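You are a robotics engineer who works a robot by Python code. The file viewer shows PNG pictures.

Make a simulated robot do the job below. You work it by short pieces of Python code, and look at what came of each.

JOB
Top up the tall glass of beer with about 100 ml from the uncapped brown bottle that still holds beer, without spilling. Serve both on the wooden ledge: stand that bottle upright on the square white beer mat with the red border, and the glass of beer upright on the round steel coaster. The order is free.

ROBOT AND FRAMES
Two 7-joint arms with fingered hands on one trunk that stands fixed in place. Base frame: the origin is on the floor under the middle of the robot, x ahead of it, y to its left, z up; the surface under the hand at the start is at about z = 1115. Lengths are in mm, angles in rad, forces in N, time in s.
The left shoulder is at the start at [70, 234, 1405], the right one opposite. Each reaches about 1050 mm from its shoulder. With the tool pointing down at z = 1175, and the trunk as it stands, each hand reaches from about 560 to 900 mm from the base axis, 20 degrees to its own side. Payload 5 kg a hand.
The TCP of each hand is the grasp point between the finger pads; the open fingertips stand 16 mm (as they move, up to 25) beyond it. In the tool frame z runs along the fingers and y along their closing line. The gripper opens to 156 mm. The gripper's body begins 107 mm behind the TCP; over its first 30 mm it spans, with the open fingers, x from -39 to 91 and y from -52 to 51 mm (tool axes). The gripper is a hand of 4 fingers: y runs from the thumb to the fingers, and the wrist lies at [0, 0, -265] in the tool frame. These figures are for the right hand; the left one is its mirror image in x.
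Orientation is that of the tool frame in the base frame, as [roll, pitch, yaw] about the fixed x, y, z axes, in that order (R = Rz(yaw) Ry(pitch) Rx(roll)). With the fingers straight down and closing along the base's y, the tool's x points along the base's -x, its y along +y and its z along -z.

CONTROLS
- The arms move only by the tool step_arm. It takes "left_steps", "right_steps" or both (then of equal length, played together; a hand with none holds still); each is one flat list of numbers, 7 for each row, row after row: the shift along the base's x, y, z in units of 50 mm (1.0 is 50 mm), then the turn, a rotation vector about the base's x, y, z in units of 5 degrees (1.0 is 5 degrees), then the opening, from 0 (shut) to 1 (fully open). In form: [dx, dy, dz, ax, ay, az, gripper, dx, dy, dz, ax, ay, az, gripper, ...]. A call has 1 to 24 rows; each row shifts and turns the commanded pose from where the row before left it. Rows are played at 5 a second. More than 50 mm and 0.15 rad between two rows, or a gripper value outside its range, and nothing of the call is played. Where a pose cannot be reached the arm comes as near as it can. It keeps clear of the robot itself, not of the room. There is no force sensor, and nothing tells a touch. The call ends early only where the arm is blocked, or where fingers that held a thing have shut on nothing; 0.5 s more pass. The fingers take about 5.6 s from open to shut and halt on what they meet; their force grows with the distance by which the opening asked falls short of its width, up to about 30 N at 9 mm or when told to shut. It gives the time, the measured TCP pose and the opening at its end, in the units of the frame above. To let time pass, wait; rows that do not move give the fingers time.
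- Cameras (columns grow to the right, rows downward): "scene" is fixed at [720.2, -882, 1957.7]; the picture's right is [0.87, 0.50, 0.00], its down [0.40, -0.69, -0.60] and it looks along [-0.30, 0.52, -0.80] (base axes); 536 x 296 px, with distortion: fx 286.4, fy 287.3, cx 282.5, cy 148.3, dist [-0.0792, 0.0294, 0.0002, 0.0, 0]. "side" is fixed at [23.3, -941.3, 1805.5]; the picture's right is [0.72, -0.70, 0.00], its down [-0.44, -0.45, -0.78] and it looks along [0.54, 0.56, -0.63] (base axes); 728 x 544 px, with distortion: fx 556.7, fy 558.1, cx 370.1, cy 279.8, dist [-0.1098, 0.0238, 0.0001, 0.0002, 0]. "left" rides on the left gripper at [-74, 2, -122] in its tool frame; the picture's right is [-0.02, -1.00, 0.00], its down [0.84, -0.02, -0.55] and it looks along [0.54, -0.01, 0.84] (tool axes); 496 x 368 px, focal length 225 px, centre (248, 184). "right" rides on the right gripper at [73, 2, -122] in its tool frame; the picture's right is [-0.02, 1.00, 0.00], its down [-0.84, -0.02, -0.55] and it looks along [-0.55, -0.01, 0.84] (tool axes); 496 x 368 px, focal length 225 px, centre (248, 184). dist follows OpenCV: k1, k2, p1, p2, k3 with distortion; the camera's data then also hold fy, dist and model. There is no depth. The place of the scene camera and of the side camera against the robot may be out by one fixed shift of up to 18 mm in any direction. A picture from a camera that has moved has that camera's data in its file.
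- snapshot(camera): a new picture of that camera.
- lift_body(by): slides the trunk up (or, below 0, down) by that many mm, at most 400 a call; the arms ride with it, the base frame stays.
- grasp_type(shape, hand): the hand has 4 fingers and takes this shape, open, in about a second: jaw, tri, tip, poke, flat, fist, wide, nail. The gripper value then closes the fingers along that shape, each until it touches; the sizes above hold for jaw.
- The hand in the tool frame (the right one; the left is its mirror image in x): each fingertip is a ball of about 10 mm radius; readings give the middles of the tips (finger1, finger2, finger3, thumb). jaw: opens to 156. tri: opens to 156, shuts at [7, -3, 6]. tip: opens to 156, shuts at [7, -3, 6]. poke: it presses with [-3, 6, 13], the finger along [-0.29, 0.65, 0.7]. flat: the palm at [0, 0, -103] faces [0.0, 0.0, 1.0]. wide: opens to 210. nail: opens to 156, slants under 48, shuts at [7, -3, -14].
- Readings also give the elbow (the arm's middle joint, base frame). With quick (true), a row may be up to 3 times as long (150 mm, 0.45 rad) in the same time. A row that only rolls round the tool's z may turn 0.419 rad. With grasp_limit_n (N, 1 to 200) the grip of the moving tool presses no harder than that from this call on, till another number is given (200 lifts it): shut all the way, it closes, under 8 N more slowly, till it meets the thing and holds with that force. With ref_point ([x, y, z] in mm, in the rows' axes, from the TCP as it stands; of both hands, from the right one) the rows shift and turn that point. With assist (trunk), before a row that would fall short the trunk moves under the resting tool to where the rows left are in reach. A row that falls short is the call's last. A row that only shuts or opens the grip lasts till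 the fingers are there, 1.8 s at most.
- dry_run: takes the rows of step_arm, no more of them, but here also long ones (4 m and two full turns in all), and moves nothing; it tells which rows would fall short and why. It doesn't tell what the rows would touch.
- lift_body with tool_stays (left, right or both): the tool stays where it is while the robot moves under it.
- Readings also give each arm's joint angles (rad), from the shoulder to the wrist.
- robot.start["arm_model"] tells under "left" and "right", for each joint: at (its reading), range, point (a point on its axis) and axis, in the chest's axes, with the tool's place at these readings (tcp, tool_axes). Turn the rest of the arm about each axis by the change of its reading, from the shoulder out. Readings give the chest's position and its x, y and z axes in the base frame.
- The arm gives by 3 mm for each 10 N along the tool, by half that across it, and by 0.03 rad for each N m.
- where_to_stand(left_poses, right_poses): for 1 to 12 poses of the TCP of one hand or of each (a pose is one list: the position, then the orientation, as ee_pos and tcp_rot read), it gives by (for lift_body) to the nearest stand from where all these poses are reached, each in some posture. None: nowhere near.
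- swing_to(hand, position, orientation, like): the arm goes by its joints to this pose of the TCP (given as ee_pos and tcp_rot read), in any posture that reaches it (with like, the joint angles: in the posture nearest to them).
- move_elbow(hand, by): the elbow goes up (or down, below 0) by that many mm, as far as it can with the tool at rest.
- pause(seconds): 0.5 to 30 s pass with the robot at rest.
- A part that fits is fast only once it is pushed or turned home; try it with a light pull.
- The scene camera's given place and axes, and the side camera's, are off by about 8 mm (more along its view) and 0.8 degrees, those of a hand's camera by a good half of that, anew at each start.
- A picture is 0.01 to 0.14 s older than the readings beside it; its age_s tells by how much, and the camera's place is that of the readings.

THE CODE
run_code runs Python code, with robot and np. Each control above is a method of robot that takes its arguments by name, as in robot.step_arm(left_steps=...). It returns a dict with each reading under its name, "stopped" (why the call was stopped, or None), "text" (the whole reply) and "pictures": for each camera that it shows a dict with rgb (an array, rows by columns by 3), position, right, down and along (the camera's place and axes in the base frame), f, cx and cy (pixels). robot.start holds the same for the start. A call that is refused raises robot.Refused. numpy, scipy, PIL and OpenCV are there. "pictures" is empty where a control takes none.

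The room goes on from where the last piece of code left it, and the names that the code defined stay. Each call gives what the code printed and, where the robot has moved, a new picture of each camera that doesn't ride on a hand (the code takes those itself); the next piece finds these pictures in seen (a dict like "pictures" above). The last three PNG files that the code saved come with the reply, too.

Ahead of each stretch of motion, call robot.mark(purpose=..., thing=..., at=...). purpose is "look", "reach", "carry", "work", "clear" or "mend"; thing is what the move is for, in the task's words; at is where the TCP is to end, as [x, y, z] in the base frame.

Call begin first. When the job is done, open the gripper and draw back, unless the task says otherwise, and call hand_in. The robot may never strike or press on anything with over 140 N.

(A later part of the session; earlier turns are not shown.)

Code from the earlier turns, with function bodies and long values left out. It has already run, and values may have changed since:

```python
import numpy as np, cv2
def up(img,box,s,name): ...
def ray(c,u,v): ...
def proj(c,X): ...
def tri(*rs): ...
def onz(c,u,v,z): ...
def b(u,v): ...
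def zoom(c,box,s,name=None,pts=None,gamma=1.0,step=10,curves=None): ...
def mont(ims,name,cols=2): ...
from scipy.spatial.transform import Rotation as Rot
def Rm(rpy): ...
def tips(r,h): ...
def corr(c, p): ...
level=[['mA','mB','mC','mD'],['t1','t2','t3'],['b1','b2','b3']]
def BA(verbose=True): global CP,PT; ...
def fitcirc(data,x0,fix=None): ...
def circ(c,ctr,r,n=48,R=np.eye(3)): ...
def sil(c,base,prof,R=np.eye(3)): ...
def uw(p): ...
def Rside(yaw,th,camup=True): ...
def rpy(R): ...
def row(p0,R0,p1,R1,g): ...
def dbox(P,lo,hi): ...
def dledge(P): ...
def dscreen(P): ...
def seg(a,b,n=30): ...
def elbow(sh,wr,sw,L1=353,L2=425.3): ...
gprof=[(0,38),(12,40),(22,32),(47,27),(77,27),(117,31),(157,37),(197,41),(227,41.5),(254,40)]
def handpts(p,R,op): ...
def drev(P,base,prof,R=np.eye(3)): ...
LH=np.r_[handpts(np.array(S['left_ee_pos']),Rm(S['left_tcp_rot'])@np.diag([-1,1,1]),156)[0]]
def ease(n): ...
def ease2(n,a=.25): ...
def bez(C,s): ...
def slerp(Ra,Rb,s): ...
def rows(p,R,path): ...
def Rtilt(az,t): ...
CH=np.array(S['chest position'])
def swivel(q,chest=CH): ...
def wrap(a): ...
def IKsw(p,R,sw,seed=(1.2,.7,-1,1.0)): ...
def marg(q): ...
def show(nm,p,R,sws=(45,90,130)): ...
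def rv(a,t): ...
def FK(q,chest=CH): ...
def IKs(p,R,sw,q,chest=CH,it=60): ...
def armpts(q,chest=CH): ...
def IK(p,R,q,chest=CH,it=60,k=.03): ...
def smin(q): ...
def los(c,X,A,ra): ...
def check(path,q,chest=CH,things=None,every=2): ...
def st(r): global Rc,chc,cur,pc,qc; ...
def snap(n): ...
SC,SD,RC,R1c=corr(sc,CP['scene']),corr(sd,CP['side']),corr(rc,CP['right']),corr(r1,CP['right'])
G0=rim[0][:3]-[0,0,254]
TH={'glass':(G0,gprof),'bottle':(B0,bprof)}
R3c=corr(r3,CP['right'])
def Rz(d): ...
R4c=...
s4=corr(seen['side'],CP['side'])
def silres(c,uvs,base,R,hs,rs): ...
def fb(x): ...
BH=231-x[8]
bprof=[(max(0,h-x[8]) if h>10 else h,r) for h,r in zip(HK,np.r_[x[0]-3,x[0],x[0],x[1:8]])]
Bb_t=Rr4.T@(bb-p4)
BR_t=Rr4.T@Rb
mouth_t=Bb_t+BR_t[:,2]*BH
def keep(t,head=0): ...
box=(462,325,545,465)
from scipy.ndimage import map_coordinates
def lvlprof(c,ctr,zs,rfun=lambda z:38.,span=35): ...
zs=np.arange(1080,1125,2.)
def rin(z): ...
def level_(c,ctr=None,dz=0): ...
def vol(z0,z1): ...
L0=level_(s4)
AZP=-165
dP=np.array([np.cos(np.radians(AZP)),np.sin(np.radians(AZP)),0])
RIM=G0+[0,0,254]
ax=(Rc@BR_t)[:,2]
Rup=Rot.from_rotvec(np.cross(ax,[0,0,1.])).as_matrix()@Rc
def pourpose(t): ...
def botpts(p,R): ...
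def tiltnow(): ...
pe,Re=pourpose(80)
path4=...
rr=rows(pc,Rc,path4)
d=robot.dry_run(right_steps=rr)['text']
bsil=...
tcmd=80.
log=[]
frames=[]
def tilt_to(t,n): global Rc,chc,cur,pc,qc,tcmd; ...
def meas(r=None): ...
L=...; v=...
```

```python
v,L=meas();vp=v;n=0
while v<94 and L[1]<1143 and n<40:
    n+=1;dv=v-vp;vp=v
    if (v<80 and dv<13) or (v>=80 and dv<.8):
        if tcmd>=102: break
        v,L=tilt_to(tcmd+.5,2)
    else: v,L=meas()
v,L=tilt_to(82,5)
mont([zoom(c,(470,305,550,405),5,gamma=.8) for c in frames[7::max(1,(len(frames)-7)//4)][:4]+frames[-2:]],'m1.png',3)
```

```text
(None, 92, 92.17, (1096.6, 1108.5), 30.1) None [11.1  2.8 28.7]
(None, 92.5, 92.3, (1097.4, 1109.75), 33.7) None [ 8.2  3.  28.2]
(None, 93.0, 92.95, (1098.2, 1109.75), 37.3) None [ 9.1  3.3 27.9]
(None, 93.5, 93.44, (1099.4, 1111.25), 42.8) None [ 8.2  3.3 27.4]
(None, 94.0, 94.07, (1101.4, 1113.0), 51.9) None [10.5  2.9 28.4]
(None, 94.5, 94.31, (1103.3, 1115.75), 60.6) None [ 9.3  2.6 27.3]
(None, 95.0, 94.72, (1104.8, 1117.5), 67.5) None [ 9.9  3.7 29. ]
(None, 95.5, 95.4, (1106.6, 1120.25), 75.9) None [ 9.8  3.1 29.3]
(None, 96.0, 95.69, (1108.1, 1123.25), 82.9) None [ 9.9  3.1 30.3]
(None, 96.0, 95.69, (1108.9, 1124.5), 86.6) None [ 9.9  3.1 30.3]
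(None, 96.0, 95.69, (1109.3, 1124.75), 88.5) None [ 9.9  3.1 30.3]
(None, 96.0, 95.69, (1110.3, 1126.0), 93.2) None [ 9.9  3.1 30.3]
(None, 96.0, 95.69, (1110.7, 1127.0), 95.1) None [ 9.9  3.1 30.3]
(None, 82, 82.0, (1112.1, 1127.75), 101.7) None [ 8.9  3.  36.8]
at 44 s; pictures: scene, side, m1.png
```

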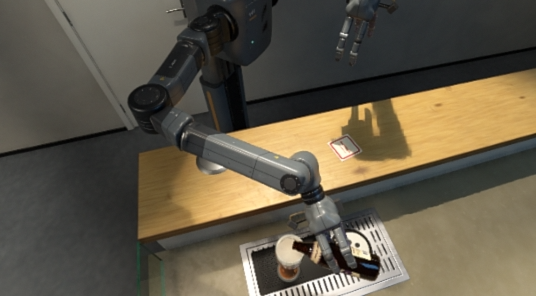

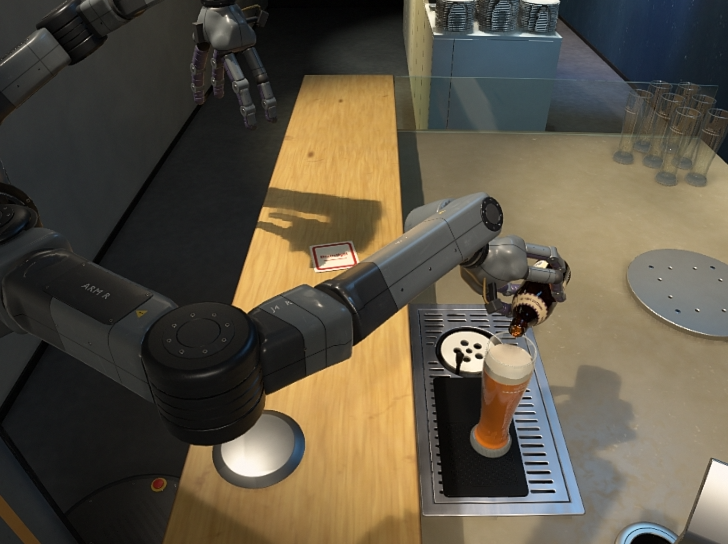

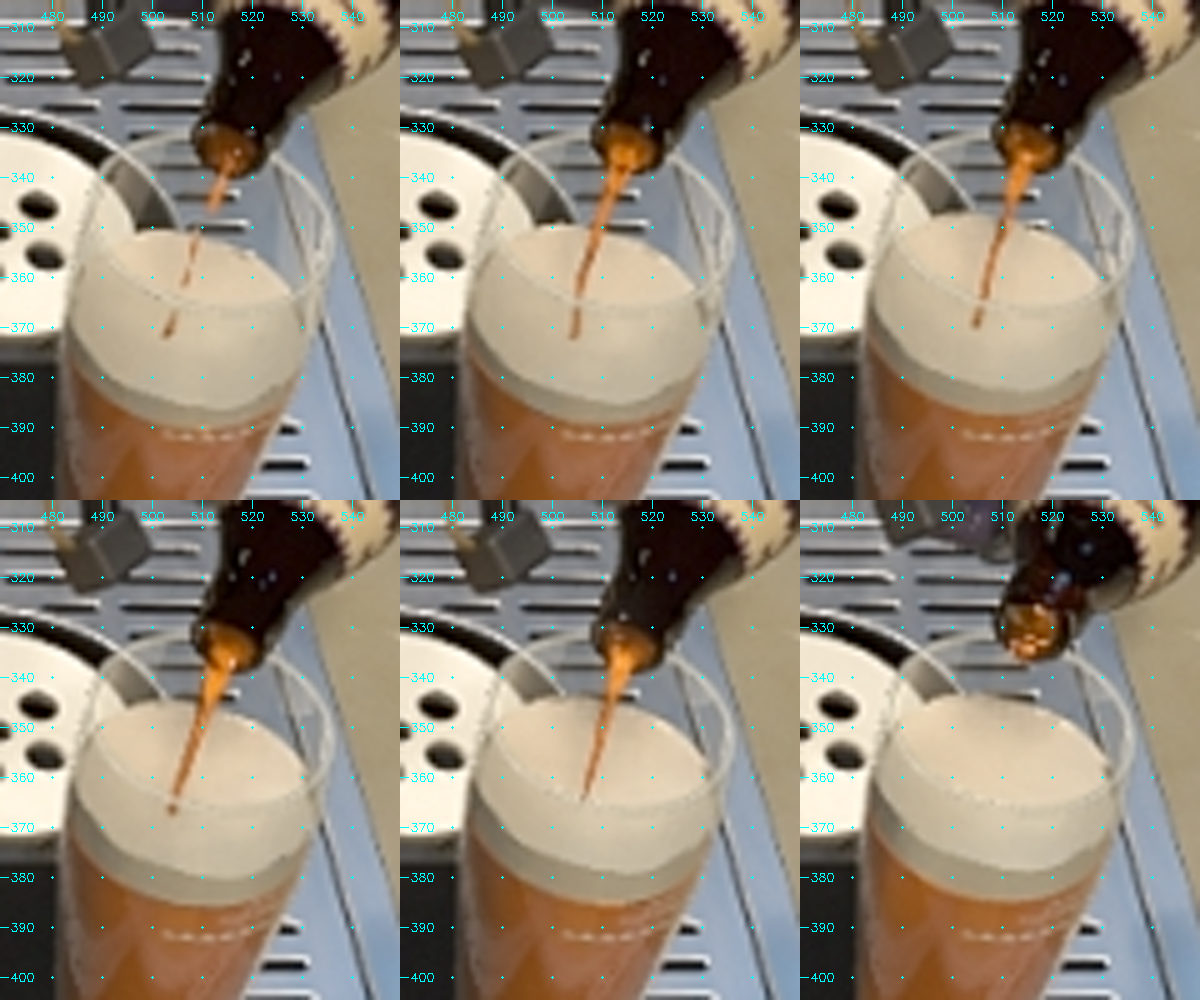

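```python
print(meas())
MAT=np.mean([PT[k] for k in level[0]],0);print(MAT)
R6c=corr(snap('right'),CP['right'])
def matpose(yw):
    R=Rz(yw+105)@Rup;return MAT-R@Bb_t,R
def sm(x): x=np.clip(x,0,1);return x*x*(3-2*x)
def carry(yw,n=34):
    pm,Rm_=matpose(yw);P=[]
    for s in ease2(n,.22):
        tl_=82*(1-np.sin(np.pi/2*min(1,s/.55)));y=-15+(yw+120)*sm((s-.08)/.87)
        p=bez([pc,pc+[0,40,150],pm+[70,-170,110],pm+[0,0,110],pm+[0,0,22]],s)
        P.append((p,Rtilt(AZP,tl_)@Rz(y)@Rup,0))
    return P
for yw in(0,25,40):
    print('yaw',yw);P=carry(yw);q=check(P,qc,chc,things={'glass':TH['glass']},every=3);rr=rows(pc,Rc,P)
    print('bottle-glass',[int((drev(botpts(p,R)[0],G0,gprof)-botpts(p,R)[1]).min()) for p,R,g in P[:12]])
    print('bottle-ledge',[int((dledge(botpts(p,R)[0])-botpts(p,R)[1]).min()) for p,R,g in P])
    print('bottle-LH',min(int((np.linalg.norm(botpts(p,R)[0][:,None]-LH,axis=2).min(1)-botpts(p,R)[1]).min()) for p,R,g in P))
```

```text
(None, 82, 82.0, (1112.1, 1127.75), 101.7) None [ 8.9  3.  36.8]
(101.65494921354126, (1112.1, 1127.75))
[ 619.05121939 -221.431418   1115.82359647]
yaw 0
0 [ 756. -614. 1177.] q [ 1.58  1.41 -1.63  1.51 -2.2   0.83  1.31] err0.000 sw 84 ledge 131 scr 287 LH 303 {'glass': 52}
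3 [ 755. -606. 1199.] q [ 1.62  1.34 -1.59  1.44 -2.13  1.04  1.16] err0.000 sw 87 ledge 138 scr 302 LH 285 {'glass': 62}
6 [ 749. -578. 1242.] q [ 1.73  1.12 -1.59  1.27 -2.1   1.45  0.91] err0.000 sw 88 ledge 158 scr 346 LH 251 {'glass': 84}
9 [ 735. -533. 1276.] q [ 1.84  0.93 -1.7   1.19 -2.15  1.73  0.67] err0.000 sw 83 ledge 160 scr 402 LH 196 {'glass': 130}
12 [ 716. -477. 1297.] q [ 1.94  0.87 -1.84  1.34 -2.16  1.83  0.42] err0.000 sw 76 ledge 154 scr 432 LH 119 {'glass': 177}
15 [ 694. -418. 1308.] q [ 2.06  0.91 -1.93  1.6  -2.14  1.8   0.2 ] err0.000 sw 74 ledge 158 scr 435 LH 34 {'glass': 217}
18 [ 671. -358. 1309.] q [ 2.14  1.04 -1.93  1.88 -2.13  1.65  0.01] err0.000 sw 76 ledge 161 scr 411 LH -4 {'glass': 254}
21 [ 650. -304. 1303.] q [ 2.14  1.19 -1.9   2.1  -2.14  1.46 -0.2 ] err0.000 sw 80 ledge 154 scr 374 LH 5 {'glass': 287}
24 [ 632. -259. 1288.] q [ 2.09  1.3  -1.86  2.21 -2.11  1.27 -0.41] err0.000 sw 83 ledge 140 scr 345 LH 25 {'glass': 316}
27 [ 621. -230. 1265.] q [ 2.02  1.36 -1.84  2.27 -2.12  1.15 -0.52] err0.000 sw 84 ledge 116 scr 330 LH 20 {'glass': 331}
30 [ 617. -221. 1242.] q [ 1.95  1.35 -1.82  2.29 -2.17  1.13 -0.49] err0.000 sw 84 ledge 93 scr 325 LH 30 {'glass': 331}
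33 [ 617. -221. 1235.] q [ 1.91  1.35 -1.79  2.29 -2.19  1.12 -0.48] err0.000 sw 85 ledge 86 scr 322 LH 35 {'glass': 329}
rows 34 max mm 21.7 max deg 8.1
bottle-glass [14, 19, 29, 43, 61, 80, 97, 111, 121, 127, 131, 135]
bottle-ledge [168, 170, 176, 186, 191, 196, 197, 190, 176, 159, 142, 126, 110, 96, 84, 74, 68, 65, 65, 63, 61, 58, 54, 49, 44, 37, 29, 21, 12, 4, -2, -6, -8, -9]
bottle-LH 98
yaw 25
0 [ 756. -614. 1177.] q [ 1.58  1.41 -1.63  1.51 -2.2   0.83  1.31] err0.000 sw 84 ledge 131 scr 287 LH 303 {'glass': 52}
3 [ 755. -606. 1199.] q [ 1.62  1.34 -1.59  1.44 -2.13  1.04  1.16] err0.000 sw 87 ledge 138 scr 302 LH 285 {'glass': 62}
6 [ 749. -578. 1242.] q [ 1.73  1.12 -1.59  1.27 -2.1   1.45  0.91] err0.000 sw 88 ledge 157 scr 345 LH 250 {'glass': 84}
9 [ 735. -533. 1276.] q [ 1.84  0.95 -1.7   1.23 -2.17  1.71  0.65] err0.000 sw 83 ledge 160 scr 398 LH 190 {'glass': 128}
12 [ 716. -478. 1297.] q [ 1.95  0.92 -1.84  1.42 -2.19  1.79  0.38] err0.000 sw 77 ledge 155 scr 419 LH 106 {'glass': 174}
15 [ 694. -418. 1308.] q [ 2.07  1.02 -1.9   1.72 -2.19  1.7   0.08] err0.000 sw 77 ledge 159 scr 407 LH 33 {'glass': 210}
18 [ 671. -359. 1309.] q [ 2.11  1.22 -1.88  2.   -2.16  1.48 -0.24] err0.000 sw 82 ledge 161 scr 365 LH 32 {'glass': 245}
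21 [ 650. -305. 1303.] q [ 2.08  1.41 -1.83  2.14 -2.05  1.19 -0.62] err0.000 sw 87 ledge 154 scr 326 LH 70 {'glass': 280}
24 [ 632. -260. 1288.] q [ 2.    1.52 -1.81  2.17 -1.85  0.95 -1.03] err0.000 sw 90 ledge 140 scr 310 LH 59 {'glass': 301}
27 [ 621. -231. 1265.] q [ 1.92  1.55 -1.8   2.17 -1.72  0.82 -1.29] err0.000 sw 90 ledge 116 scr 305 LH 62 {'glass': 310}
30 [ 617. -222. 1242.] q [ 1.85  1.55 -1.79  2.18 -1.75  0.77 -1.29] err0.000 sw 89 ledge 93 scr 303 LH 61 {'glass': 310}
33 [ 617. -222. 1235.] q [ 1.8   1.55 -1.76  2.18 -1.77  0.76 -1.28] err0.000 sw 89 ledge 86 scr 303 LH 63 {'glass': 308}
rows 34 max mm 21.6 max deg 9.2
bottle-glass [14, 19, 29, 43, 61, 80, 97, 111, 120, 127, 131, 135]
bottle-ledge [168, 170, 176, 186, 191, 196, 197, 190, 176, 159, 142, 126, 111, 96, 84, 75, 68, 65, 65, 63, 61, 58, 54, 49, 44, 37, 29, 21, 12, 4, -2, -6, -8, -9]
bottle-LH 98
yaw 40
0 [ 756. -614. 1177.] q [ 1.58  1.41 -1.63  1.51 -2.2   0.83  1.31] err0.000 sw 84 ledge 131 scr 287 LH 303 {'glass': 52}
3 [ 755. -606. 1199.] q [ 1.62  1.34 -1.59  1.44 -2.13  1.04  1.16] err0.000 sw 87 ledge 138 scr 302 LH 285 {'glass': 62}
6 [ 749. -578. 1242.] q [ 1.73  1.12 -1.59  1.27 -2.11  1.45  0.91] err0.000 sw 88 ledge 157 scr 345 LH 250 {'glass': 84}
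9 [ 735. -533. 1276.] q [ 1.84  0.96 -1.71  1.25 -2.18  1.71  0.65] err0.000 sw 83 ledge 160 scr 395 LH 186 {'glass': 128}
12 [ 716. -478. 1297.] q [ 1.96  0.95 -1.84  1.48 -2.22  1.76  0.34] err0.000 sw 78 ledge 155 scr 411 LH 100 {'glass': 172}
15 [ 694. -419. 1308.] q [ 2.07  1.09 -1.88  1.79 -2.21  1.63 -0.  ] err0.000 sw 79 ledge 160 scr 390 LH 40 {'glass': 206}
18 [ 672. -359. 1309.] q [ 2.1   1.32 -1.84  2.04 -2.14  1.35 -0.41] err0.000 sw 85 ledge 161 scr 343 LH 62 {'glass': 241}
21 [ 650. -305. 1303.] q [ 2.04  1.51 -1.8   2.12 -1.91  1.02 -0.94] err0.000 sw 90 ledge 154 scr 312 LH 90 {'glass': 276}
24 [ 633. -261. 1288.] q [ 1.95  1.58 -1.81  2.08 -1.56  0.83 -1.5 ] err0.000 sw 92 ledge 140 scr 305 LH 67 {'glass': 293}
27 [ 621. -232. 1265.] q [ 1.86  1.57 -1.81  2.05 -1.35  0.76 -1.84] err0.000 sw 91 ledge 116 scr 302 LH 74 {'glass': 302}
30 [ 617. -223. 1242.] q [ 1.78  1.56 -1.8   2.06 -1.35  0.71 -1.88] err0.000 sw 90 ledge 93 scr 299 LH 72 {'glass': 288}
33 [ 617. -223. 1235.] q [ 1.74  1.56 -1.77  2.07 -1.36  0.69 -1.88] err0.000 sw 90 ledge 86 scr 298 LH 74 {'glass': 283}
rows 34 max mm 21.6 max deg 10.2
bottle-glass [14, 19, 29, 43, 61, 80, 97, 111, 120, 127, 131, 135]
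bottle-ledge [168, 170, 176, 186, 191, 196, 197, 190, 176, 159, 143, 126, 111, 97, 84, 75, 68, 65, 65, 63, 61, 58, 54, 49, 44, 37, 29, 21, 12, 4, -2, -6, -8, -9]
bottle-LH 98
at 45 s; pictures: none, as the robot has not moved
```

```python
pm,Rm_=matpose(30);print(pm)
pmid=np.array([712,-500,1282.]);Rmid=Rz(45)@Rup
Pa=[(bez([pc,pc+[0,25,75],pmid],s),slerp(Rc,Rmid,s),0) for s in ease2(20,.25)]
Pb=[(bez([pmid,pm+[30,-90,70],pm+[0,0,60],pm+[0,0,15]],s),Rz(90*min(1,np.sin(np.pi/2*min(1,s/.92))))@Rmid,0) for s in ease2(23,.3)]
q=check(Pa+Pb,qc,chc,things={'glass':TH['glass']},every=3)
print('bottle-glass',[int((drev(botpts(p,R)[0],G0,gprof)-botpts(p,R)[1]).min()) for p,R,g in Pa])
print('bottle-ledge',[int((dledge(botpts(p,R)[0])-botpts(p,R)[1]).min()) for p,R,g in Pa+Pb])
print('tilt',[int(np.degrees(np.arccos(min(1,(R@BR_t)[2,2])))) for p,R,g in Pa])
ra_=rows(pc,Rc,Pa);rb_=rows(pmid,Rmid,Pb);d=robot.dry_run(right_steps=ra_)['text'];print(d)
print(robot.dry_run(right_steps=rows(pc,Rc,(Pa+Pb)[::2]))['text'])
```

```text
[ 616.84987405 -222.21345577 1212.86351186]
0 [ 756. -614. 1177.] q [ 1.58  1.41 -1.63  1.51 -2.19  0.83  1.31] err0.000 sw 84 ledge 131 scr 287 LH 304 {'glass': 52}
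3 [ 756. -607. 1193.] q [ 1.6   1.39 -1.6   1.49 -2.16  0.93  1.09] err0.000 sw 86 ledge 136 scr 295 LH 291 {'glass': 51}
6 [ 752. -592. 1218.] q [ 1.66  1.34 -1.59  1.49 -2.16  1.1   0.78] err0.000 sw 87 ledge 137 scr 307 LH 265 {'glass': 59}
9 [ 745. -573. 1240.] q [ 1.71  1.28 -1.6   1.5  -2.19  1.27  0.5 ] err0.000 sw 88 ledge 142 scr 319 LH 233 {'glass': 74}
12 [ 735. -549. 1259.] q [ 1.77  1.22 -1.63  1.53 -2.23  1.42  0.25] err0.000 sw 87 ledge 152 scr 332 LH 193 {'glass': 101}
15 [ 722. -520. 1274.] q [ 1.83  1.16 -1.68  1.59 -2.28  1.55  0.02] err0.000 sw 85 ledge 160 scr 348 LH 146 {'glass': 121}
18 [ 712. -501. 1282.] q [ 1.88  1.13 -1.73  1.63 -2.3   1.62 -0.1 ] err0.000 sw 83 ledge 161 scr 359 LH 116 {'glass': 136}
21 [ 709. -492. 1282.] q [ 1.9   1.15 -1.76  1.67 -2.29  1.61 -0.11] err0.000 sw 83 ledge 158 scr 359 LH 109 {'glass': 140}
24 [ 690. -437. 1282.] q [ 1.93  1.26 -1.75  1.89 -2.26  1.48 -0.24] err0.000 sw 85 ledge 139 scr 339 LH 84 {'glass': 171}
27 [ 664. -360. 1279.] q [ 1.93  1.43 -1.72  2.09 -2.16  1.23 -0.54] err0.000 sw 88 ledge 131 scr 316 LH 87 {'glass': 223}
30 [ 643. -299. 1273.] q [ 1.88  1.54 -1.71  2.16 -1.96  0.98 -0.91] err0.000 sw 90 ledge 125 scr 307 LH 91 {'glass': 265}
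33 [ 628. -256. 1263.] q [ 1.82  1.57 -1.71  2.15 -1.74  0.82 -1.27] err0.000 sw 90 ledge 115 scr 304 LH 77 {'glass': 288}
36 [ 620. -230. 1248.] q [ 1.76  1.57 -1.71  2.14 -1.62  0.75 -1.47] err0.000 sw 90 ledge 100 scr 303 LH 70 {'glass': 303}
39 [ 617. -223. 1233.] q [ 1.72  1.56 -1.71  2.14 -1.64  0.71 -1.48] err0.000 sw 89 ledge 84 scr 301 LH 68 {'glass': 305}
42 [ 617. -222. 1228.] q [ 1.68  1.56 -1.69  2.14 -1.65  0.7  -1.48] err0.000 sw 89 ledge 79 scr 301 LH 69 {'glass': 304}
bottle-glass [14, 19, 27, 38, 50, 61, 72, 82, 91, 98, 104, 108, 110, 110, 109, 106, 105, 104, 104, 103]
bottle-ledge [167, 171, 179, 188, 192, 196, 197, 194, 186, 176, 167, 157, 147, 137, 128, 119, 111, 106, 104, 103, 102, 97, 87, 73, 57, 44, 36, 35, 33, 31, 29, 26, 23, 19, 15, 10, 4, -1, -6, -11, -14, -15, -16]
tilt [81, 80, 77, 73, 68, 63, 58, 52, 47, 42, 36, 31, 26, 20, 15, 9, 5, 2, 0, 0]
rows 20 max mm 12.0 max deg 6.3
rows 23 max mm 27.7 max deg 8.5
every row is in reach
right fingertips at the last pose, as now bent (base frame): [[689.0, -536.0, 1295.0], [674.0, -512.0, 1261.0], [737.0, -474.0, 1262.0], [752.0, -500.0, 1295.0]]
rows 22 max mm 55.4 max deg 16.7
every row is in reach
right fingertips at the last pose, as now bent (base frame): [[654.0, -246.0, 1241.0], [630.0, -262.0, 1207.0], [592.0, -198.0, 1208.0], [617.0, -183.0, 1242.0]]
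at 45 s; pictures: scene, side
```

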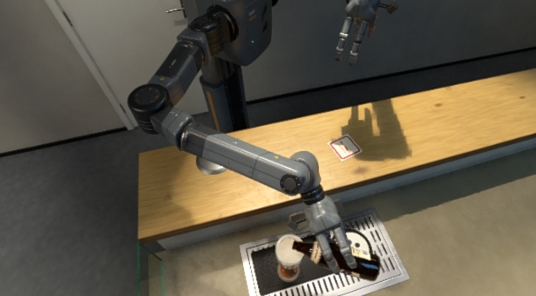

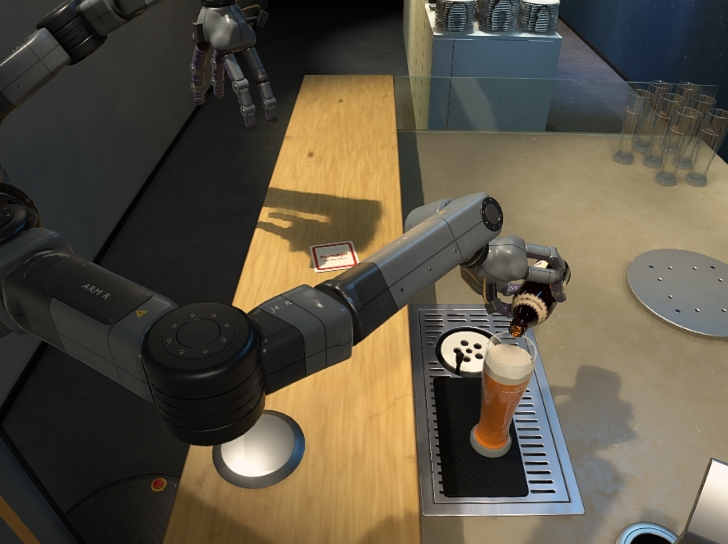

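```python
robot.mark(purpose='carry',thing='brown bottle onto the square white beer mat',at=[float(v) for v in pm.round()])
r=robot.step_arm(right_steps=ra_);st(r)
assert r['stopped'] is None and np.linalg.norm(pc-pmid)<8
s7=corr(snap('side'),CP['side']);p7,Rr7=pc.copy(),Rc.copy()
st(robot.step_arm(right_steps=rb_))
s8=corr(snap('side'),CP['side']);c8=corr(snap('scene'),CP['scene']);R8c=corr(snap('right'),CP['right']);L8c=corr(snap('left'),CP['left'])
print('base',pc+Rc@Bb_t,tiltnow())
u,v_=proj(s7,p7)[0].astype(int)
mont([zoom(s7,(u-45,v_-75,u+45,v_+65),6,gamma=.5),zoom(s7,(u-45,v_-75,u+45,v_+65),6,gamma=.5,curves=sil(s7,p7+Rr7@Bb_t,bprof,Rr7@BR_t)+[circ(s7,p7+Rr7@Bb_t+[0,0,31],31.9)])],'m1.png')
mont([zoom(s8,(280,140,400,290),5,gamma=.7,curves=bsil(s8)),zoom(c8,(310,85,390,175),8,gamma=.7,curves=bsil(c8)),zoom(R8c,(0,0,496,368),1.4,gamma=.6,step=40),zoom(L8c,(290,0,460,120),4,gamma=.7,curves=[circ(L8c,pc+Rc@Bb_t,32),circ(L8c,pc+Rc@Bb_t+[0,0,5],35)])],'m2.png')
```

```text
t 49.2 stopped None p [ 714.  -499.7 1284. ] rpy [3.139, -0.864, -1.04] w 53.6 q [ 1.923  1.122 -1.789  1.625 -2.279  1.606 -0.096] sw 82 chest [   1.3   -0.4 1404.5] tips [[22.6, 37.6, 6.0], [-22.0, 39.5, 5.6], [-21.8, -33.7, 5.0], [23.4, -33.8, 5.9]]
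t 54.0 stopped None p [ 617.5 -222.  1229.3] rpy [3.133, -0.867, 0.531] w 53.6 q [ 1.759  1.553 -1.759  2.14  -1.644  0.702 -1.478] sw 89 chest [   1.5   -0.2 1404.5] tips [[22.6, 37.6, 6.0], [-22.0, 39.5, 5.6], [-21.8, -33.7, 5.0], [23.4, -33.8, 5.9]]
base [ 619.63577054 -221.20610886 1132.25871547] 0.03968675096572265
at 54 s; pictures: scene, side, m1.png, m2.png
```

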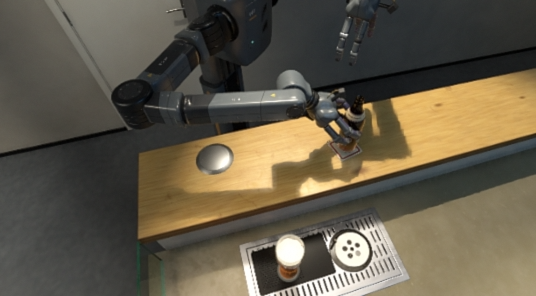

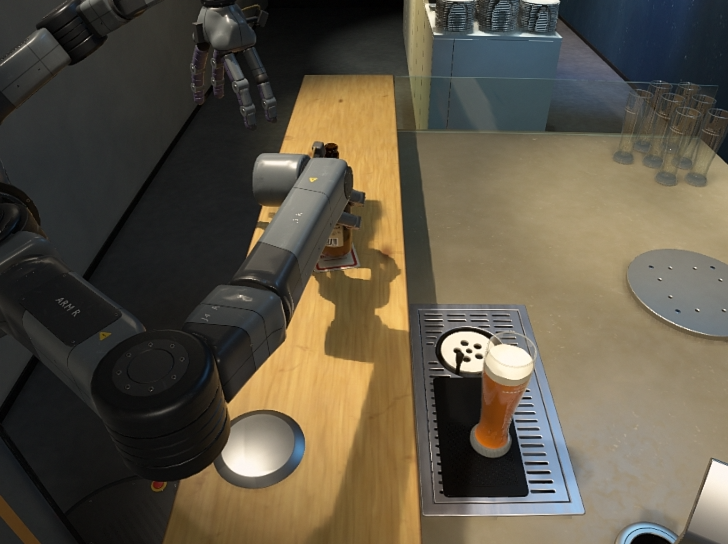

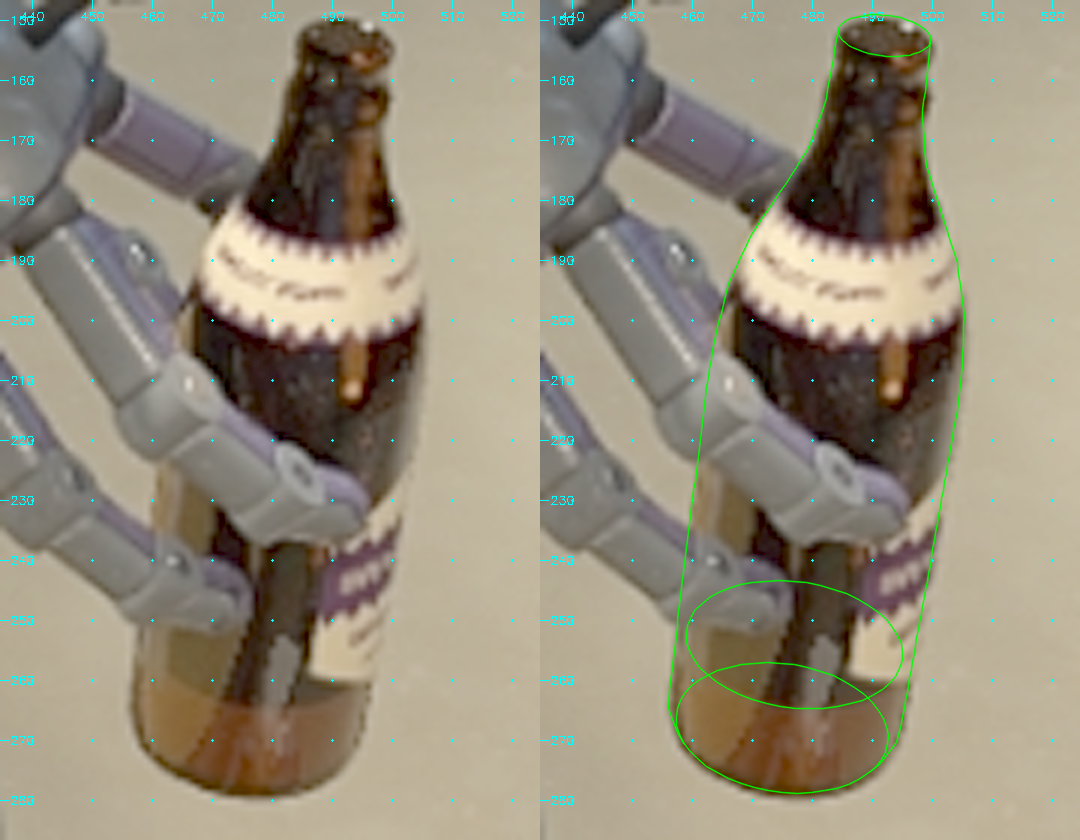

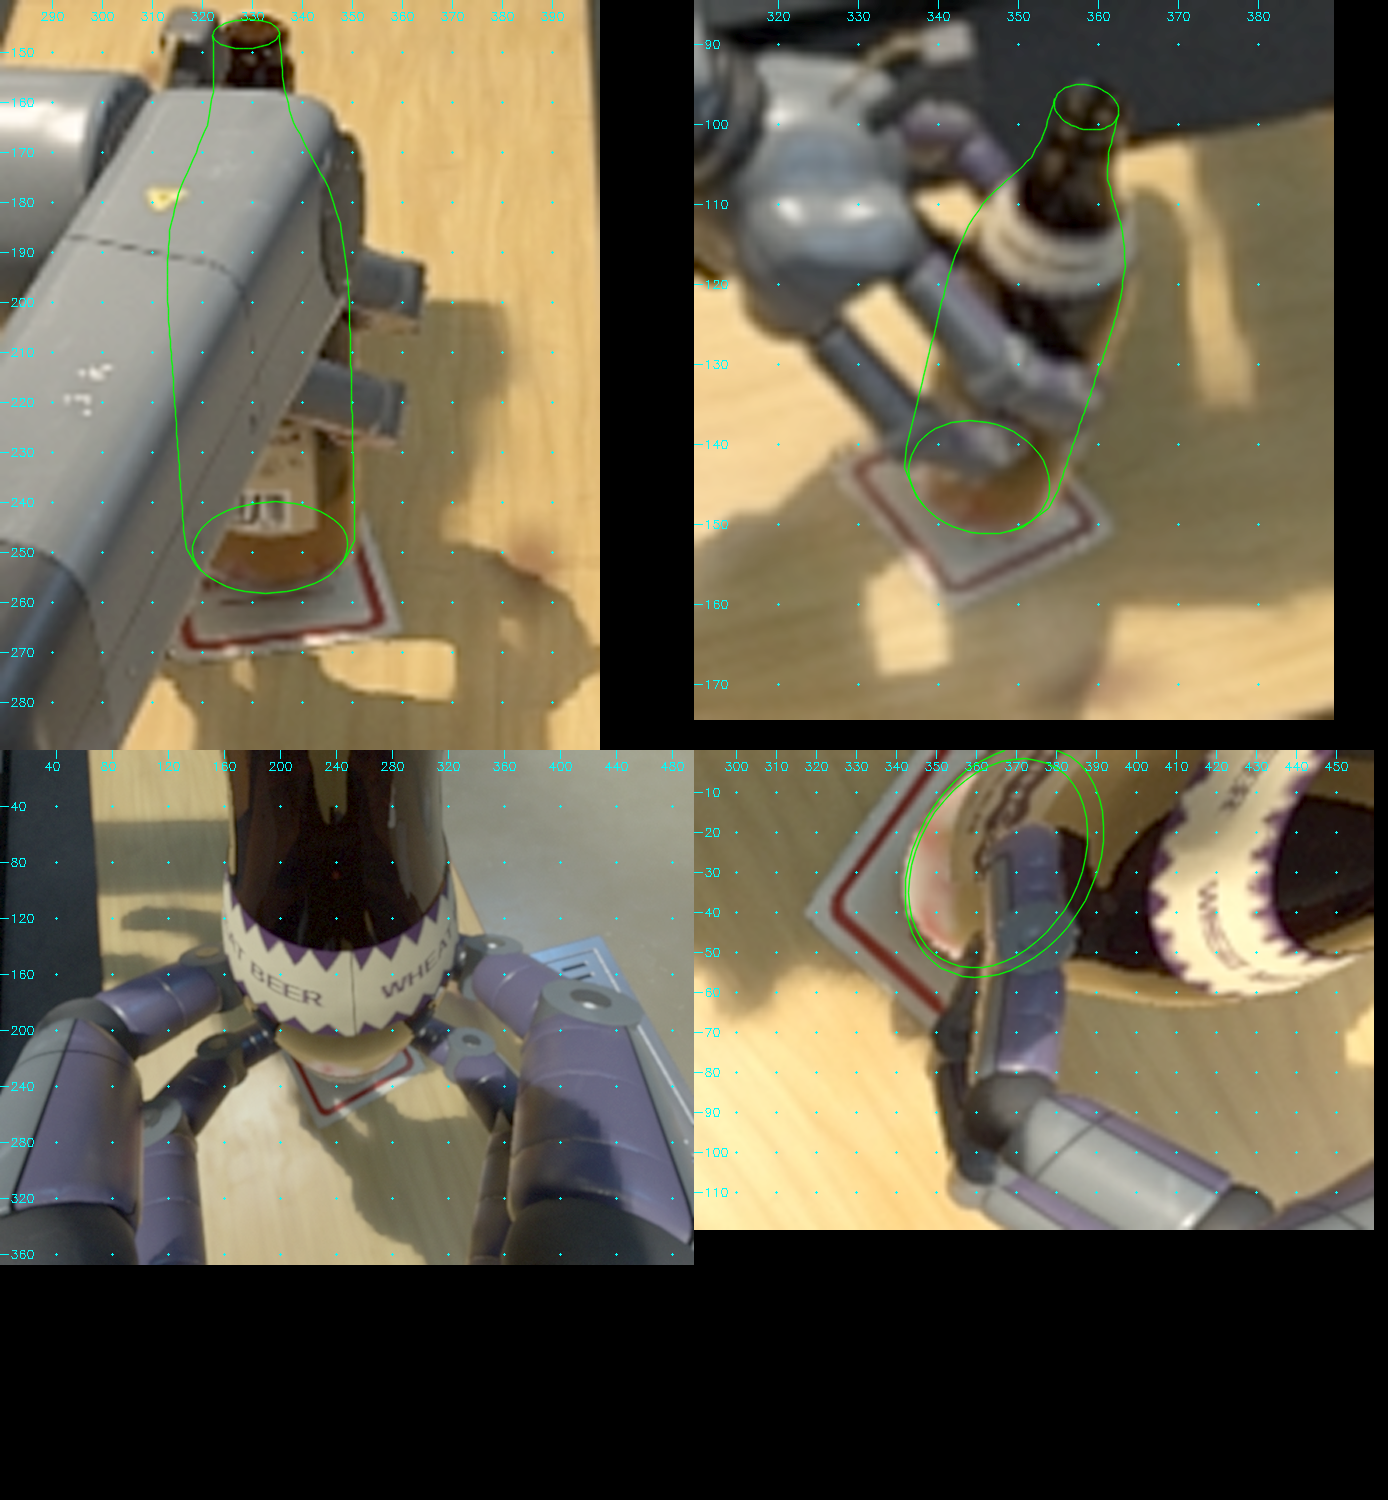

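```python
dz=MAT[2]-(pc+Rc@Bb_t)[2]-0.3;print(dz)
P=[(pc+[0,0,dz*s],Rc,0) for s in (.25,.55,.8,.94,1)]
st(robot.step_arm(right_steps=rows(pc,Rc,P)));print('base',pc+Rc@Bb_t,tiltnow())
s9=corr(snap('side'),CP['side']);R9c=corr(snap('right'),CP['right']);L9c=corr(snap('left'),CP['left'])
mont([zoom(s8,(300,220,370,280),8,gamma=.7),zoom(s9,(300,220,370,280),8,gamma=.7,curves=[circ(s9,MAT,32)]),zoom(R8c,(170,120,320,280),3.5,gamma=.7,step=20),zoom(R9c,(170,120,320,280),3.5,gamma=.7,step=20,pts=proj(R9c,[PT[k] for k in level[0]]))],'m2.png')
def shift(a,b,box):
    x0,y0,x1,y1=box;f=lambda c:cv2.cvtColor(c['rgb'][y0:y1,x0:x1],cv2.COLOR_RGB2GRAY).astype(np.float32)
    W=np.eye(2,3,dtype=np.float32);cc,W=cv2.findTransformECC(f(a),f(b),W,cv2.MOTION_TRANSLATION);return W[:,2].round(2),round(cc,3)
print(shift(R8c,R9c,(185,125,300,200)),shift(R3c,R4c,(185,125,300,200)))
```

```text
-16.735118998036615
rows 5 max mm 5.0 max deg 0.0
t 55.3 stopped None p [ 617.8 -221.1 1212.2] rpy [3.133, -0.869, 0.531] w 53.6 q [ 1.731  1.552 -1.773  2.138 -1.672  0.668 -1.471] sw 88 chest [   1.1   -0.2 1404.6] tips [[22.6, 37.6, 6.0], [-22.0, 39.5, 5.6], [-21.8, -33.7, 5.0], [23.4, -33.8, 5.9]]
base [ 620.10312418 -220.20782858 1115.16339695] 0.08904080283283927
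(array([-0.39, -0.76], dtype=float32), 0.996) (array([-0.03,  0.31], dtype=float32), 0.883)
at 55 s; pictures: scene, side, m2.png
```

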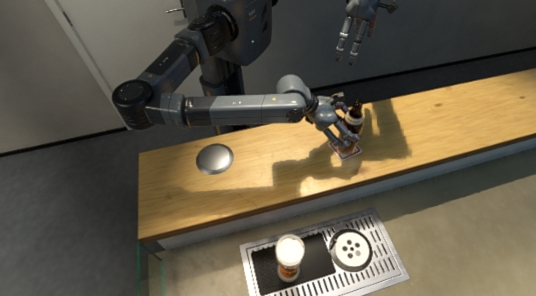

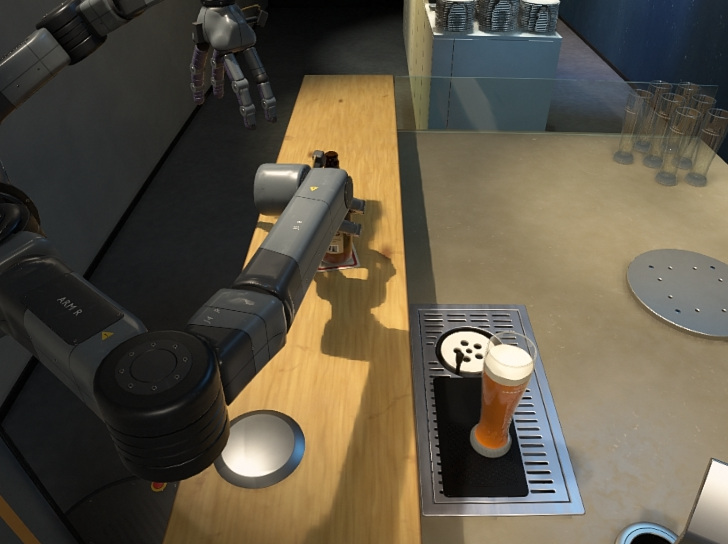

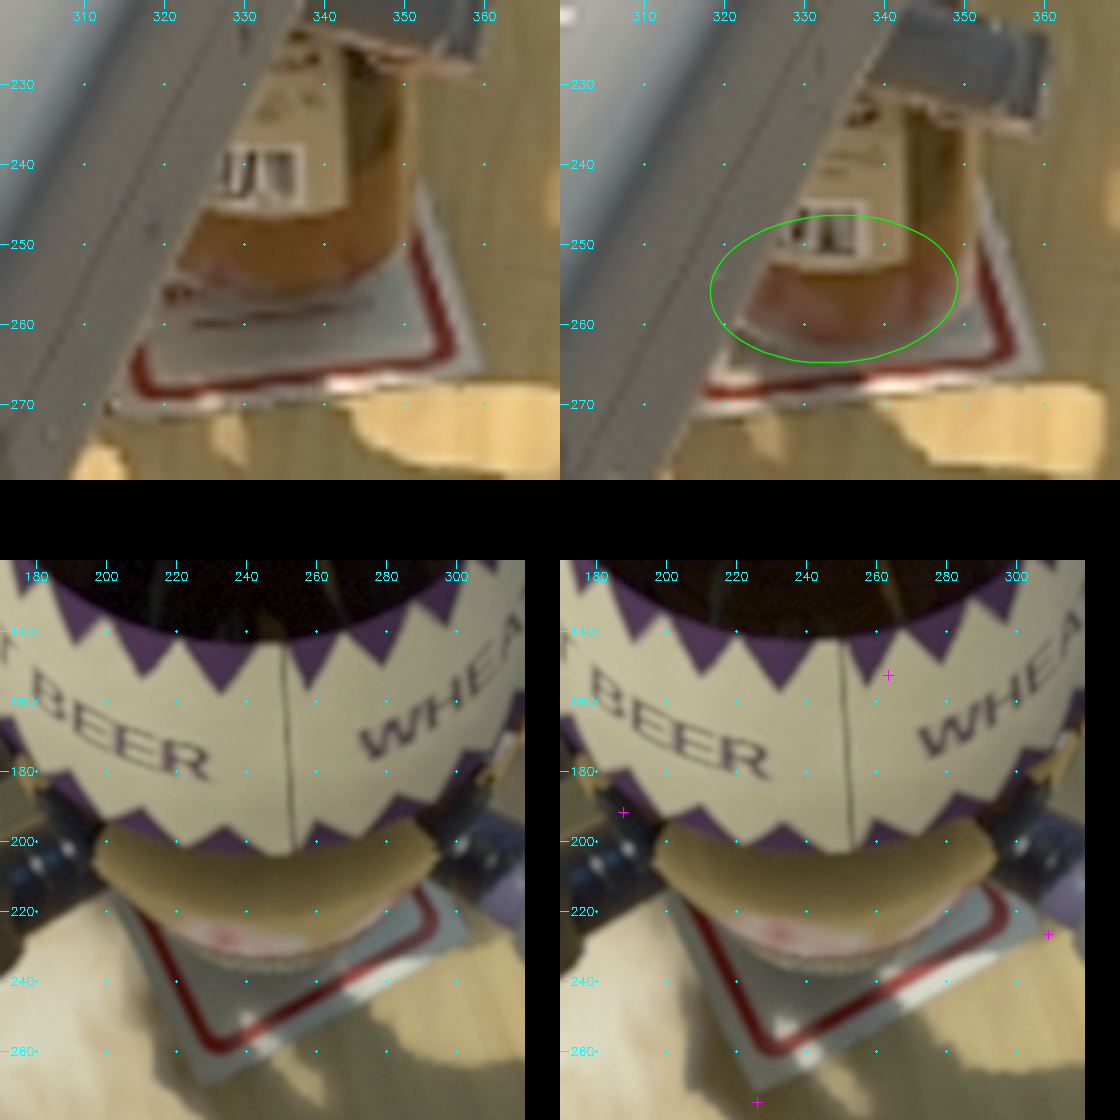

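```python
co=fitcirc([(SD,[(220.6,449),(230,469.5),(252,476.6),(280,467),(294,440),(285,420),(262,413.4),(240,419)]),(RC,[(157.8,10),(170,33.5),(193,44.3),(210,39.5),(223.5,10)]),(SC,[(229,156),(213,169.3),(216,145)])],[230,-500,1120,50]);print(co)
print(fitcirc([(SD,[(211.7,452),(220,477),(254,488.5),(280,482),(304.6,444),(290,416.3),(263,409.3),(230,420)]),(SC,[(195.4,160),(216,142.8),(233.3,156),(212,174.3),(200,149.3),(228,146.6),(228,168)]),(RC,[(151.7,10),(160,32),(180,49.3),(196,53.5),(220,42),(230.5,12)])],[230,-500,1115,60]))
COA=co[0][:3]
def flipw(q): q=q.copy();q[4]=wrap(q[4]+np.pi);q[5]*=-1;q[6]=wrap(q[6]+np.pi);return q
for yaw in(-45,-20,0,15,25,35,45):
  for th in(20,25,30,35):
    R=Rside(yaw,th,False);p=np.r_[G0[:2],1080];H,r=handpts(p,R,105);s=f'{yaw} {th} hand {int((dledge(H)-r).min())}'
    for sw in(60,90,110):
        q,e=IKs(p,R,sw,[.2,1.4,-.3,1.2,-.5,1,-.3]);A,ra=armpts(q)
        s+=f' | {q.round(1)} {int((dledge(A)-ra).min())} m{marg(q):.2f}' if e<1e-3 else ' | --'
    print(s)
for yaw in(20,35,50,65,80):
  for dz in(0,100):
    R=Rside(yaw,30,False);p=COA+[0,0,175];s=f'coaster {yaw} dz{dz}'
    for sw in(90,110,130,150):
        q,e=IKs(p,R,sw,[-.8,.5,1.2,2.1,-1,1.5,.3],CH+[0,0,dz]);A,ra=armpts(q,CH+[0,0,dz])
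        s+=f' | {q.round(1)} {int((dledge(A)-ra).min())} m{marg(q):.2f}' if e<1e-3 else ' | --'
    print(s)
```

```text
(array([ 234.3, -490.4, 1123.1,   53.3]), 0.95)
(array([ 233.6, -491.1, 1116.1,   67.4]), 0.86)
-45 20 hand -15 | [-3.7  1.4  3.2  1.9  3.3  1.1 -2.7] 7 m-2.53 | [-0.5  1.3 -0.   1.9 -0.3 -1.   0.4] -48 m0.62 | [-0.4  1.   0.   1.9 -0.4 -1.   0.1] -48 m0.65
-45 25 hand -9 | [-3.6  1.4  3.1  1.9  3.4  1.  -2.8] 28 m-2.41 | [-0.6  1.3  0.1  1.9 -0.1 -1.   0.3] -30 m0.56 | [-0.4  1.   0.4  1.9 -3.1  1.   2.7] 28 m-0.21
-45 30 hand -10 | [-3.5  1.3  2.7  1.9  0.1 -0.9  0.6] 2 m-2.34 | [-0.6  1.4  0.1  1.9  0.  -1.   0.2] -8 m0.51 | [-0.4  1.   0.4  1.9 -2.9  1.   2.7] 49 m-0.07
-45 35 hand -9 | [-3.4  1.3  2.7  2.   0.2 -0.9  0.5] 21 m-2.28 | [-0.6  1.4  0.4  1.8 -2.7  1.   2.9] 68 m0.14 | [-0.4  1.1  0.4  1.9 -2.8  1.1  2.6] 66 m0.06
-20 20 hand -13 | [-2.5  1.4  2.   1.9  2.9  0.5 -2.7] 7 m-1.33 | [-1.   1.2  0.5  1.8 -0.6 -0.4  0.4] -48 m0.17 | [-0.6  0.9  0.6  1.8 -2.5  0.4  2. ] 7 m0.32
-20 25 hand -5 | [-2.6  1.3  2.1  1.9  3.1  0.4 -2.9] 28 m-1.42 | [-1.   1.2  0.5  1.8 -0.3 -0.4  0.1] -32 m0.13 | [-0.6  0.9  0.6  1.8 -2.4  0.5  1.9] 28 m0.44
-20 30 hand 3 | [-2.7  1.3  2.2  1.8  3.5  0.4 -3.1] 49 m-1.50 | [-1.   1.2  0.8  1.8 -2.4  0.4  2.3] 49 m0.16 | [-0.6  1.   0.6  1.8 -2.3  0.6  1.9] 47 m0.53
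-20 35 hand 3 | [-2.8  1.3  2.1  1.8 -0.2 -0.3  0.6] 22 m-1.67 | [-1.   1.2  0.8  1.7 -2.2  0.5  2.1] 68 m0.15 | [-0.6  1.   0.6  1.7 -2.3  0.7  1.8] 57 m0.56
0 20 hand 0 | [-2.2  1.3  1.6  1.9  1.8  0.3 -1.8] 7 m-1.07 | -- | [-0.6  0.9  0.5  1.6 -0.9  0.3  0.3] -48 m0.50
0 25 hand 12 | [-2.3  1.3  1.8  1.9  2.   0.2 -2. ] 28 m-1.18 | [-1.   1.2  0.6  1.7 -0.3  0.1 -0. ] -32 m0.13 | [-0.6  0.9  0.5  1.6 -1.2  0.4  0.6] -21 m0.51
0 30 hand 21 | -- | [-1.   1.2  0.7  1.6 -0.9  0.2  0.6] 0 m0.13 | [-0.6  1.   0.6  1.5 -1.4  0.5  0.8] 11 m0.53
0 35 hand 31 | -- | [-1.   1.2  0.7  1.6 -1.1  0.4  0.9] 35 m0.13 | [-0.6  1.   0.6  1.5 -1.5  0.6  1. ] 38 m0.55
15 20 hand 12 | [-2.2  1.4  1.5  1.6  0.8  0.5 -0.9] -30 m-1.09 | [-0.9  1.2  0.4  1.5 -0.1  0.5 -0.3] -44 m0.30 | [-0.5  1.   0.4  1.4 -0.7  0.7  0. ] -48 m0.61
15 25 hand 33 | [-2.4  1.4  1.7  1.6  0.7  0.5 -0.8] -13 m-1.25 | [-0.9  1.2  0.5  1.5 -0.3  0.5 -0.1] -25 m0.27 | [-0.5  1.   0.5  1.4 -0.9  0.7  0.2] -24 m0.61
15 30 hand 42 | [-2.5  1.4  1.8  1.6  0.5  0.4 -0.6] 1 m-1.39 | [-0.9  1.2  0.5  1.4 -0.5  0.5  0.1] 1 m0.24 | [-0.5  1.   0.5  1.4 -1.   0.7  0.3] 1 m0.62
15 35 hand 50 | [-2.7  1.4  1.9  1.6  0.3  0.4 -0.4] 17 m-1.53 | [-0.9  1.3  0.6  1.4 -0.7  0.6  0.3] 28 m0.23 | [-0.5  1.1  0.5  1.4 -1.2  0.8  0.5] 26 m0.65
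25 20 hand 39 | [-2.4  1.5  1.6  1.4  0.5  0.8 -0.7] -22 m-1.24 | [-0.6  1.2  0.3  1.3 -0.2  0.8 -0.3] -30 m0.51 | [-0.4  1.   0.3  1.2 -0.6  0.9 -0.1] -36 m0.75
25 25 hand 55 | [-2.6  1.5  1.9  1.4  0.4  0.7 -0.6] -7 m-1.46 | [-0.7  1.3  0.3  1.3 -0.3  0.8 -0.2] -9 m0.46 | [-0.4  1.1  0.4  1.2 -0.8  0.9  0. ] -15 m0.75
25 30 hand 61 | [ 0.4  1.7 -1.1  1.4  0.3  0.7 -0.5] 11 m0.86 | [-0.7  1.3  0.4  1.3 -0.5  0.8 -0. ] 12 m0.44 | [-0.4  1.1  0.4  1.2 -0.9  0.9  0.2] 5 m0.75
25 35 hand 61 | [ 0.2  1.7 -1.   1.4  0.2  0.6 -0.4] 32 m0.84 | [-0.7  1.3  0.4  1.3 -0.6  0.8  0.1] 36 m0.42 | [-0.4  1.1  0.4  1.2 -1.   1.   0.3] 26 m0.77
35 20 hand 68 | [-1.3  1.6  0.5  1.2  0.4  1.  -0.6] 1 m-0.15 | [-0.3  1.3 -0.1  1.1 -0.2  1.  -0.3] -13 m0.88 | [-0.2  1.1  0.1  1.  -0.6  1.1 -0.2] -26 m0.88
35 25 hand 68 | [-0.6  1.6 -0.1  1.2  0.3  1.  -0.6] 19 m0.51 | [-0.3  1.3 -0.   1.1 -0.3  1.  -0.3] 6 m0.84 | [-0.2  1.1  0.1  1.  -0.7  1.1 -0.1] -7 m0.89
35 30 hand 68 | [-0.4  1.7 -0.3  1.2  0.2  0.9 -0.5] 38 m0.73 | [-0.3  1.3  0.   1.1 -0.4  1.  -0.2] 26 m0.81 | [-0.2  1.1  0.2  1.  -0.8  1.1 -0. ] 12 m0.89
35 35 hand 68 | [-0.4  1.7 -0.4  1.2  0.1  0.9 -0.4] 57 m0.80 | [-0.3  1.4  0.   1.1 -0.5  1.  -0.1] 47 m0.81 | [-0.2  1.2  0.2  1.1 -0.9  1.1  0.1] 32 m0.88
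45 20 hand 77 | [ 1.3  1.4 -2.1  0.9  0.3  1.3 -0.6] 25 m0.44 | [ 0.3  1.3 -0.7  0.8 -0.2  1.3 -0.4] 6 m0.70 | [ 0.2  1.1 -0.3  0.7 -0.6  1.4 -0.3] -9 m0.63
45 25 hand 77 | [ 1.5  1.4 -2.3  0.9  0.3  1.2 -0.6] 42 m0.24 | [ 0.3  1.3 -0.7  0.8 -0.3  1.3 -0.3] 24 m0.74 | [ 0.2  1.2 -0.2  0.8 -0.7  1.4 -0.2] 7 m0.66
45 30 hand 77 | [-1.4  1.7  0.6  1.   0.2  1.2 -0.5] 60 m-0.23 | [ 0.3  1.3 -0.6  0.9 -0.4  1.2 -0.3] 42 m0.78 | [ 0.2  1.2 -0.2  0.8 -0.8  1.3 -0.2] 24 m0.67
45 35 hand 77 | [-1.2  1.7  0.4  1.   0.1  1.1 -0.4] 78 m-0.01 | [ 0.3  1.4 -0.6  0.9 -0.5  1.2 -0.2] 60 m0.80 | [ 0.2  1.2 -0.1  0.8 -0.9  1.3 -0.1] 41 m0.68
coaster 20 dz0 | [-1.6 -0.   1.5  2.3 -0.6  1.2  0.1] 209 m-0.45 | [-1.3  0.   1.6  2.3 -0.9  1.3  0.4] 202 m-0.10 | [-0.9  0.1  1.6  2.3 -1.1  1.6  0.6] 170 m0.23 | [-0.6  0.1  1.7  2.3 -1.3  1.8  0.7] 119 m0.16
coaster 20 dz100 | [-1.5  0.   1.2  2.3 -0.7  1.1 -0. ] 208 m-0.40 | [-1.2 -0.   1.3  2.3 -1.   1.3  0.2] 209 m-0.05 | [-0.9 -0.1  1.4  2.3 -1.2  1.6  0.4] 194 m0.26 | [-0.5 -0.1  1.6  2.2 -1.4  1.8  0.4] 163 m0.16
coaster 35 dz0 | [-1.6  0.2  1.5  2.2 -0.5  1.3  0. ] 208 m-0.45 | [-1.3  0.2  1.5  2.2 -0.8  1.5  0.3] 189 m-0.11 | [-0.9  0.3  1.6  2.1 -1.   1.7  0.5] 144 m0.24 | [-0.6  0.3  1.6  2.1 -1.2  2.   0.6] 82 m0.04
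coaster 35 dz100 | [-1.5  0.2  1.2  2.2 -0.7  1.3 -0.1] 208 m-0.38 | [-1.2  0.1  1.3  2.1 -1.   1.5  0.1] 204 m-0.04 | [-0.9  0.1  1.4  2.1 -1.2  1.7  0.3] 175 m0.29 | [-0.5  0.1  1.5  2.1 -1.4  2.   0.3] 134 m0.03
coaster 50 dz0 | [-1.6  0.4  1.5  2.1 -0.5  1.5 -0.1] 208 m-0.46 | [-1.3  0.4  1.5  2.  -0.8  1.7  0.1] 177 m-0.10 | [-0.9  0.4  1.5  2.  -0.9  1.9  0.3] 117 m0.14 | [-0.5  0.4  1.5  2.  -1.1  2.1  0.5] 48 m-0.09
coaster 50 dz100 | [-1.5  0.4  1.3  2.  -0.7  1.4 -0.2] 209 m-0.37 | [-1.2  0.3  1.3  2.  -0.9  1.6 -0. ] 201 m-0.02 | [-0.8  0.3  1.3  2.  -1.1  1.9  0.1] 159 m0.14 | [-0.5  0.2  1.4  2.  -1.3  2.1  0.3] 105 m-0.12
coaster 65 dz0 | [-1.6  0.6  1.5  2.  -0.5  1.7 -0.2] 209 m-0.46 | [-1.2  0.6  1.5  1.9 -0.7  1.8  0. ] 165 m-0.08 | [-0.9  0.6  1.4  1.9 -0.9  2.   0.2] 92 m-0.01 | [-0.5  0.5  1.4  1.9 -1.1  2.2  0.4] 31 m-0.22
coaster 65 dz100 | [-1.5  0.6  1.3  1.9 -0.7  1.6 -0.3] 211 m-0.35 | [-1.1  0.5  1.3  1.9 -0.9  1.8 -0.1] 200 m0.01 | [-0.8  0.4  1.3  1.9 -1.1  2.   0. ] 140 m-0.02 | [-0.5  0.4  1.3  1.9 -1.3  2.3  0.2] 83 m-0.26
coaster 80 dz0 | [-1.6  0.7  1.5  1.9 -0.6  1.9 -0.3] 210 m-0.47 | [-1.2  0.7  1.4  1.8 -0.7  2.  -0.1] 152 m-0.05 | [-0.8  0.7  1.3  1.8 -0.9  2.2  0.1] 81 m-0.16 | [-0.4  0.6  1.3  1.8 -1.   2.4  0.3] 19 m-0.36
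coaster 80 dz100 | [-1.5  0.7  1.3  1.8 -0.7  1.8 -0.4] 213 m-0.34 | [-1.1  0.7  1.2  1.8 -0.9  2.  -0.2] 194 m0.04 | [-0.7  0.6  1.2  1.8 -1.1  2.2 -0.1] 128 m-0.17 | [-0.4  0.5  1.2  1.8 -1.3  2.4  0.1] 77 m-0.40
at 55 s; pictures: none, as the robot has not moved
```

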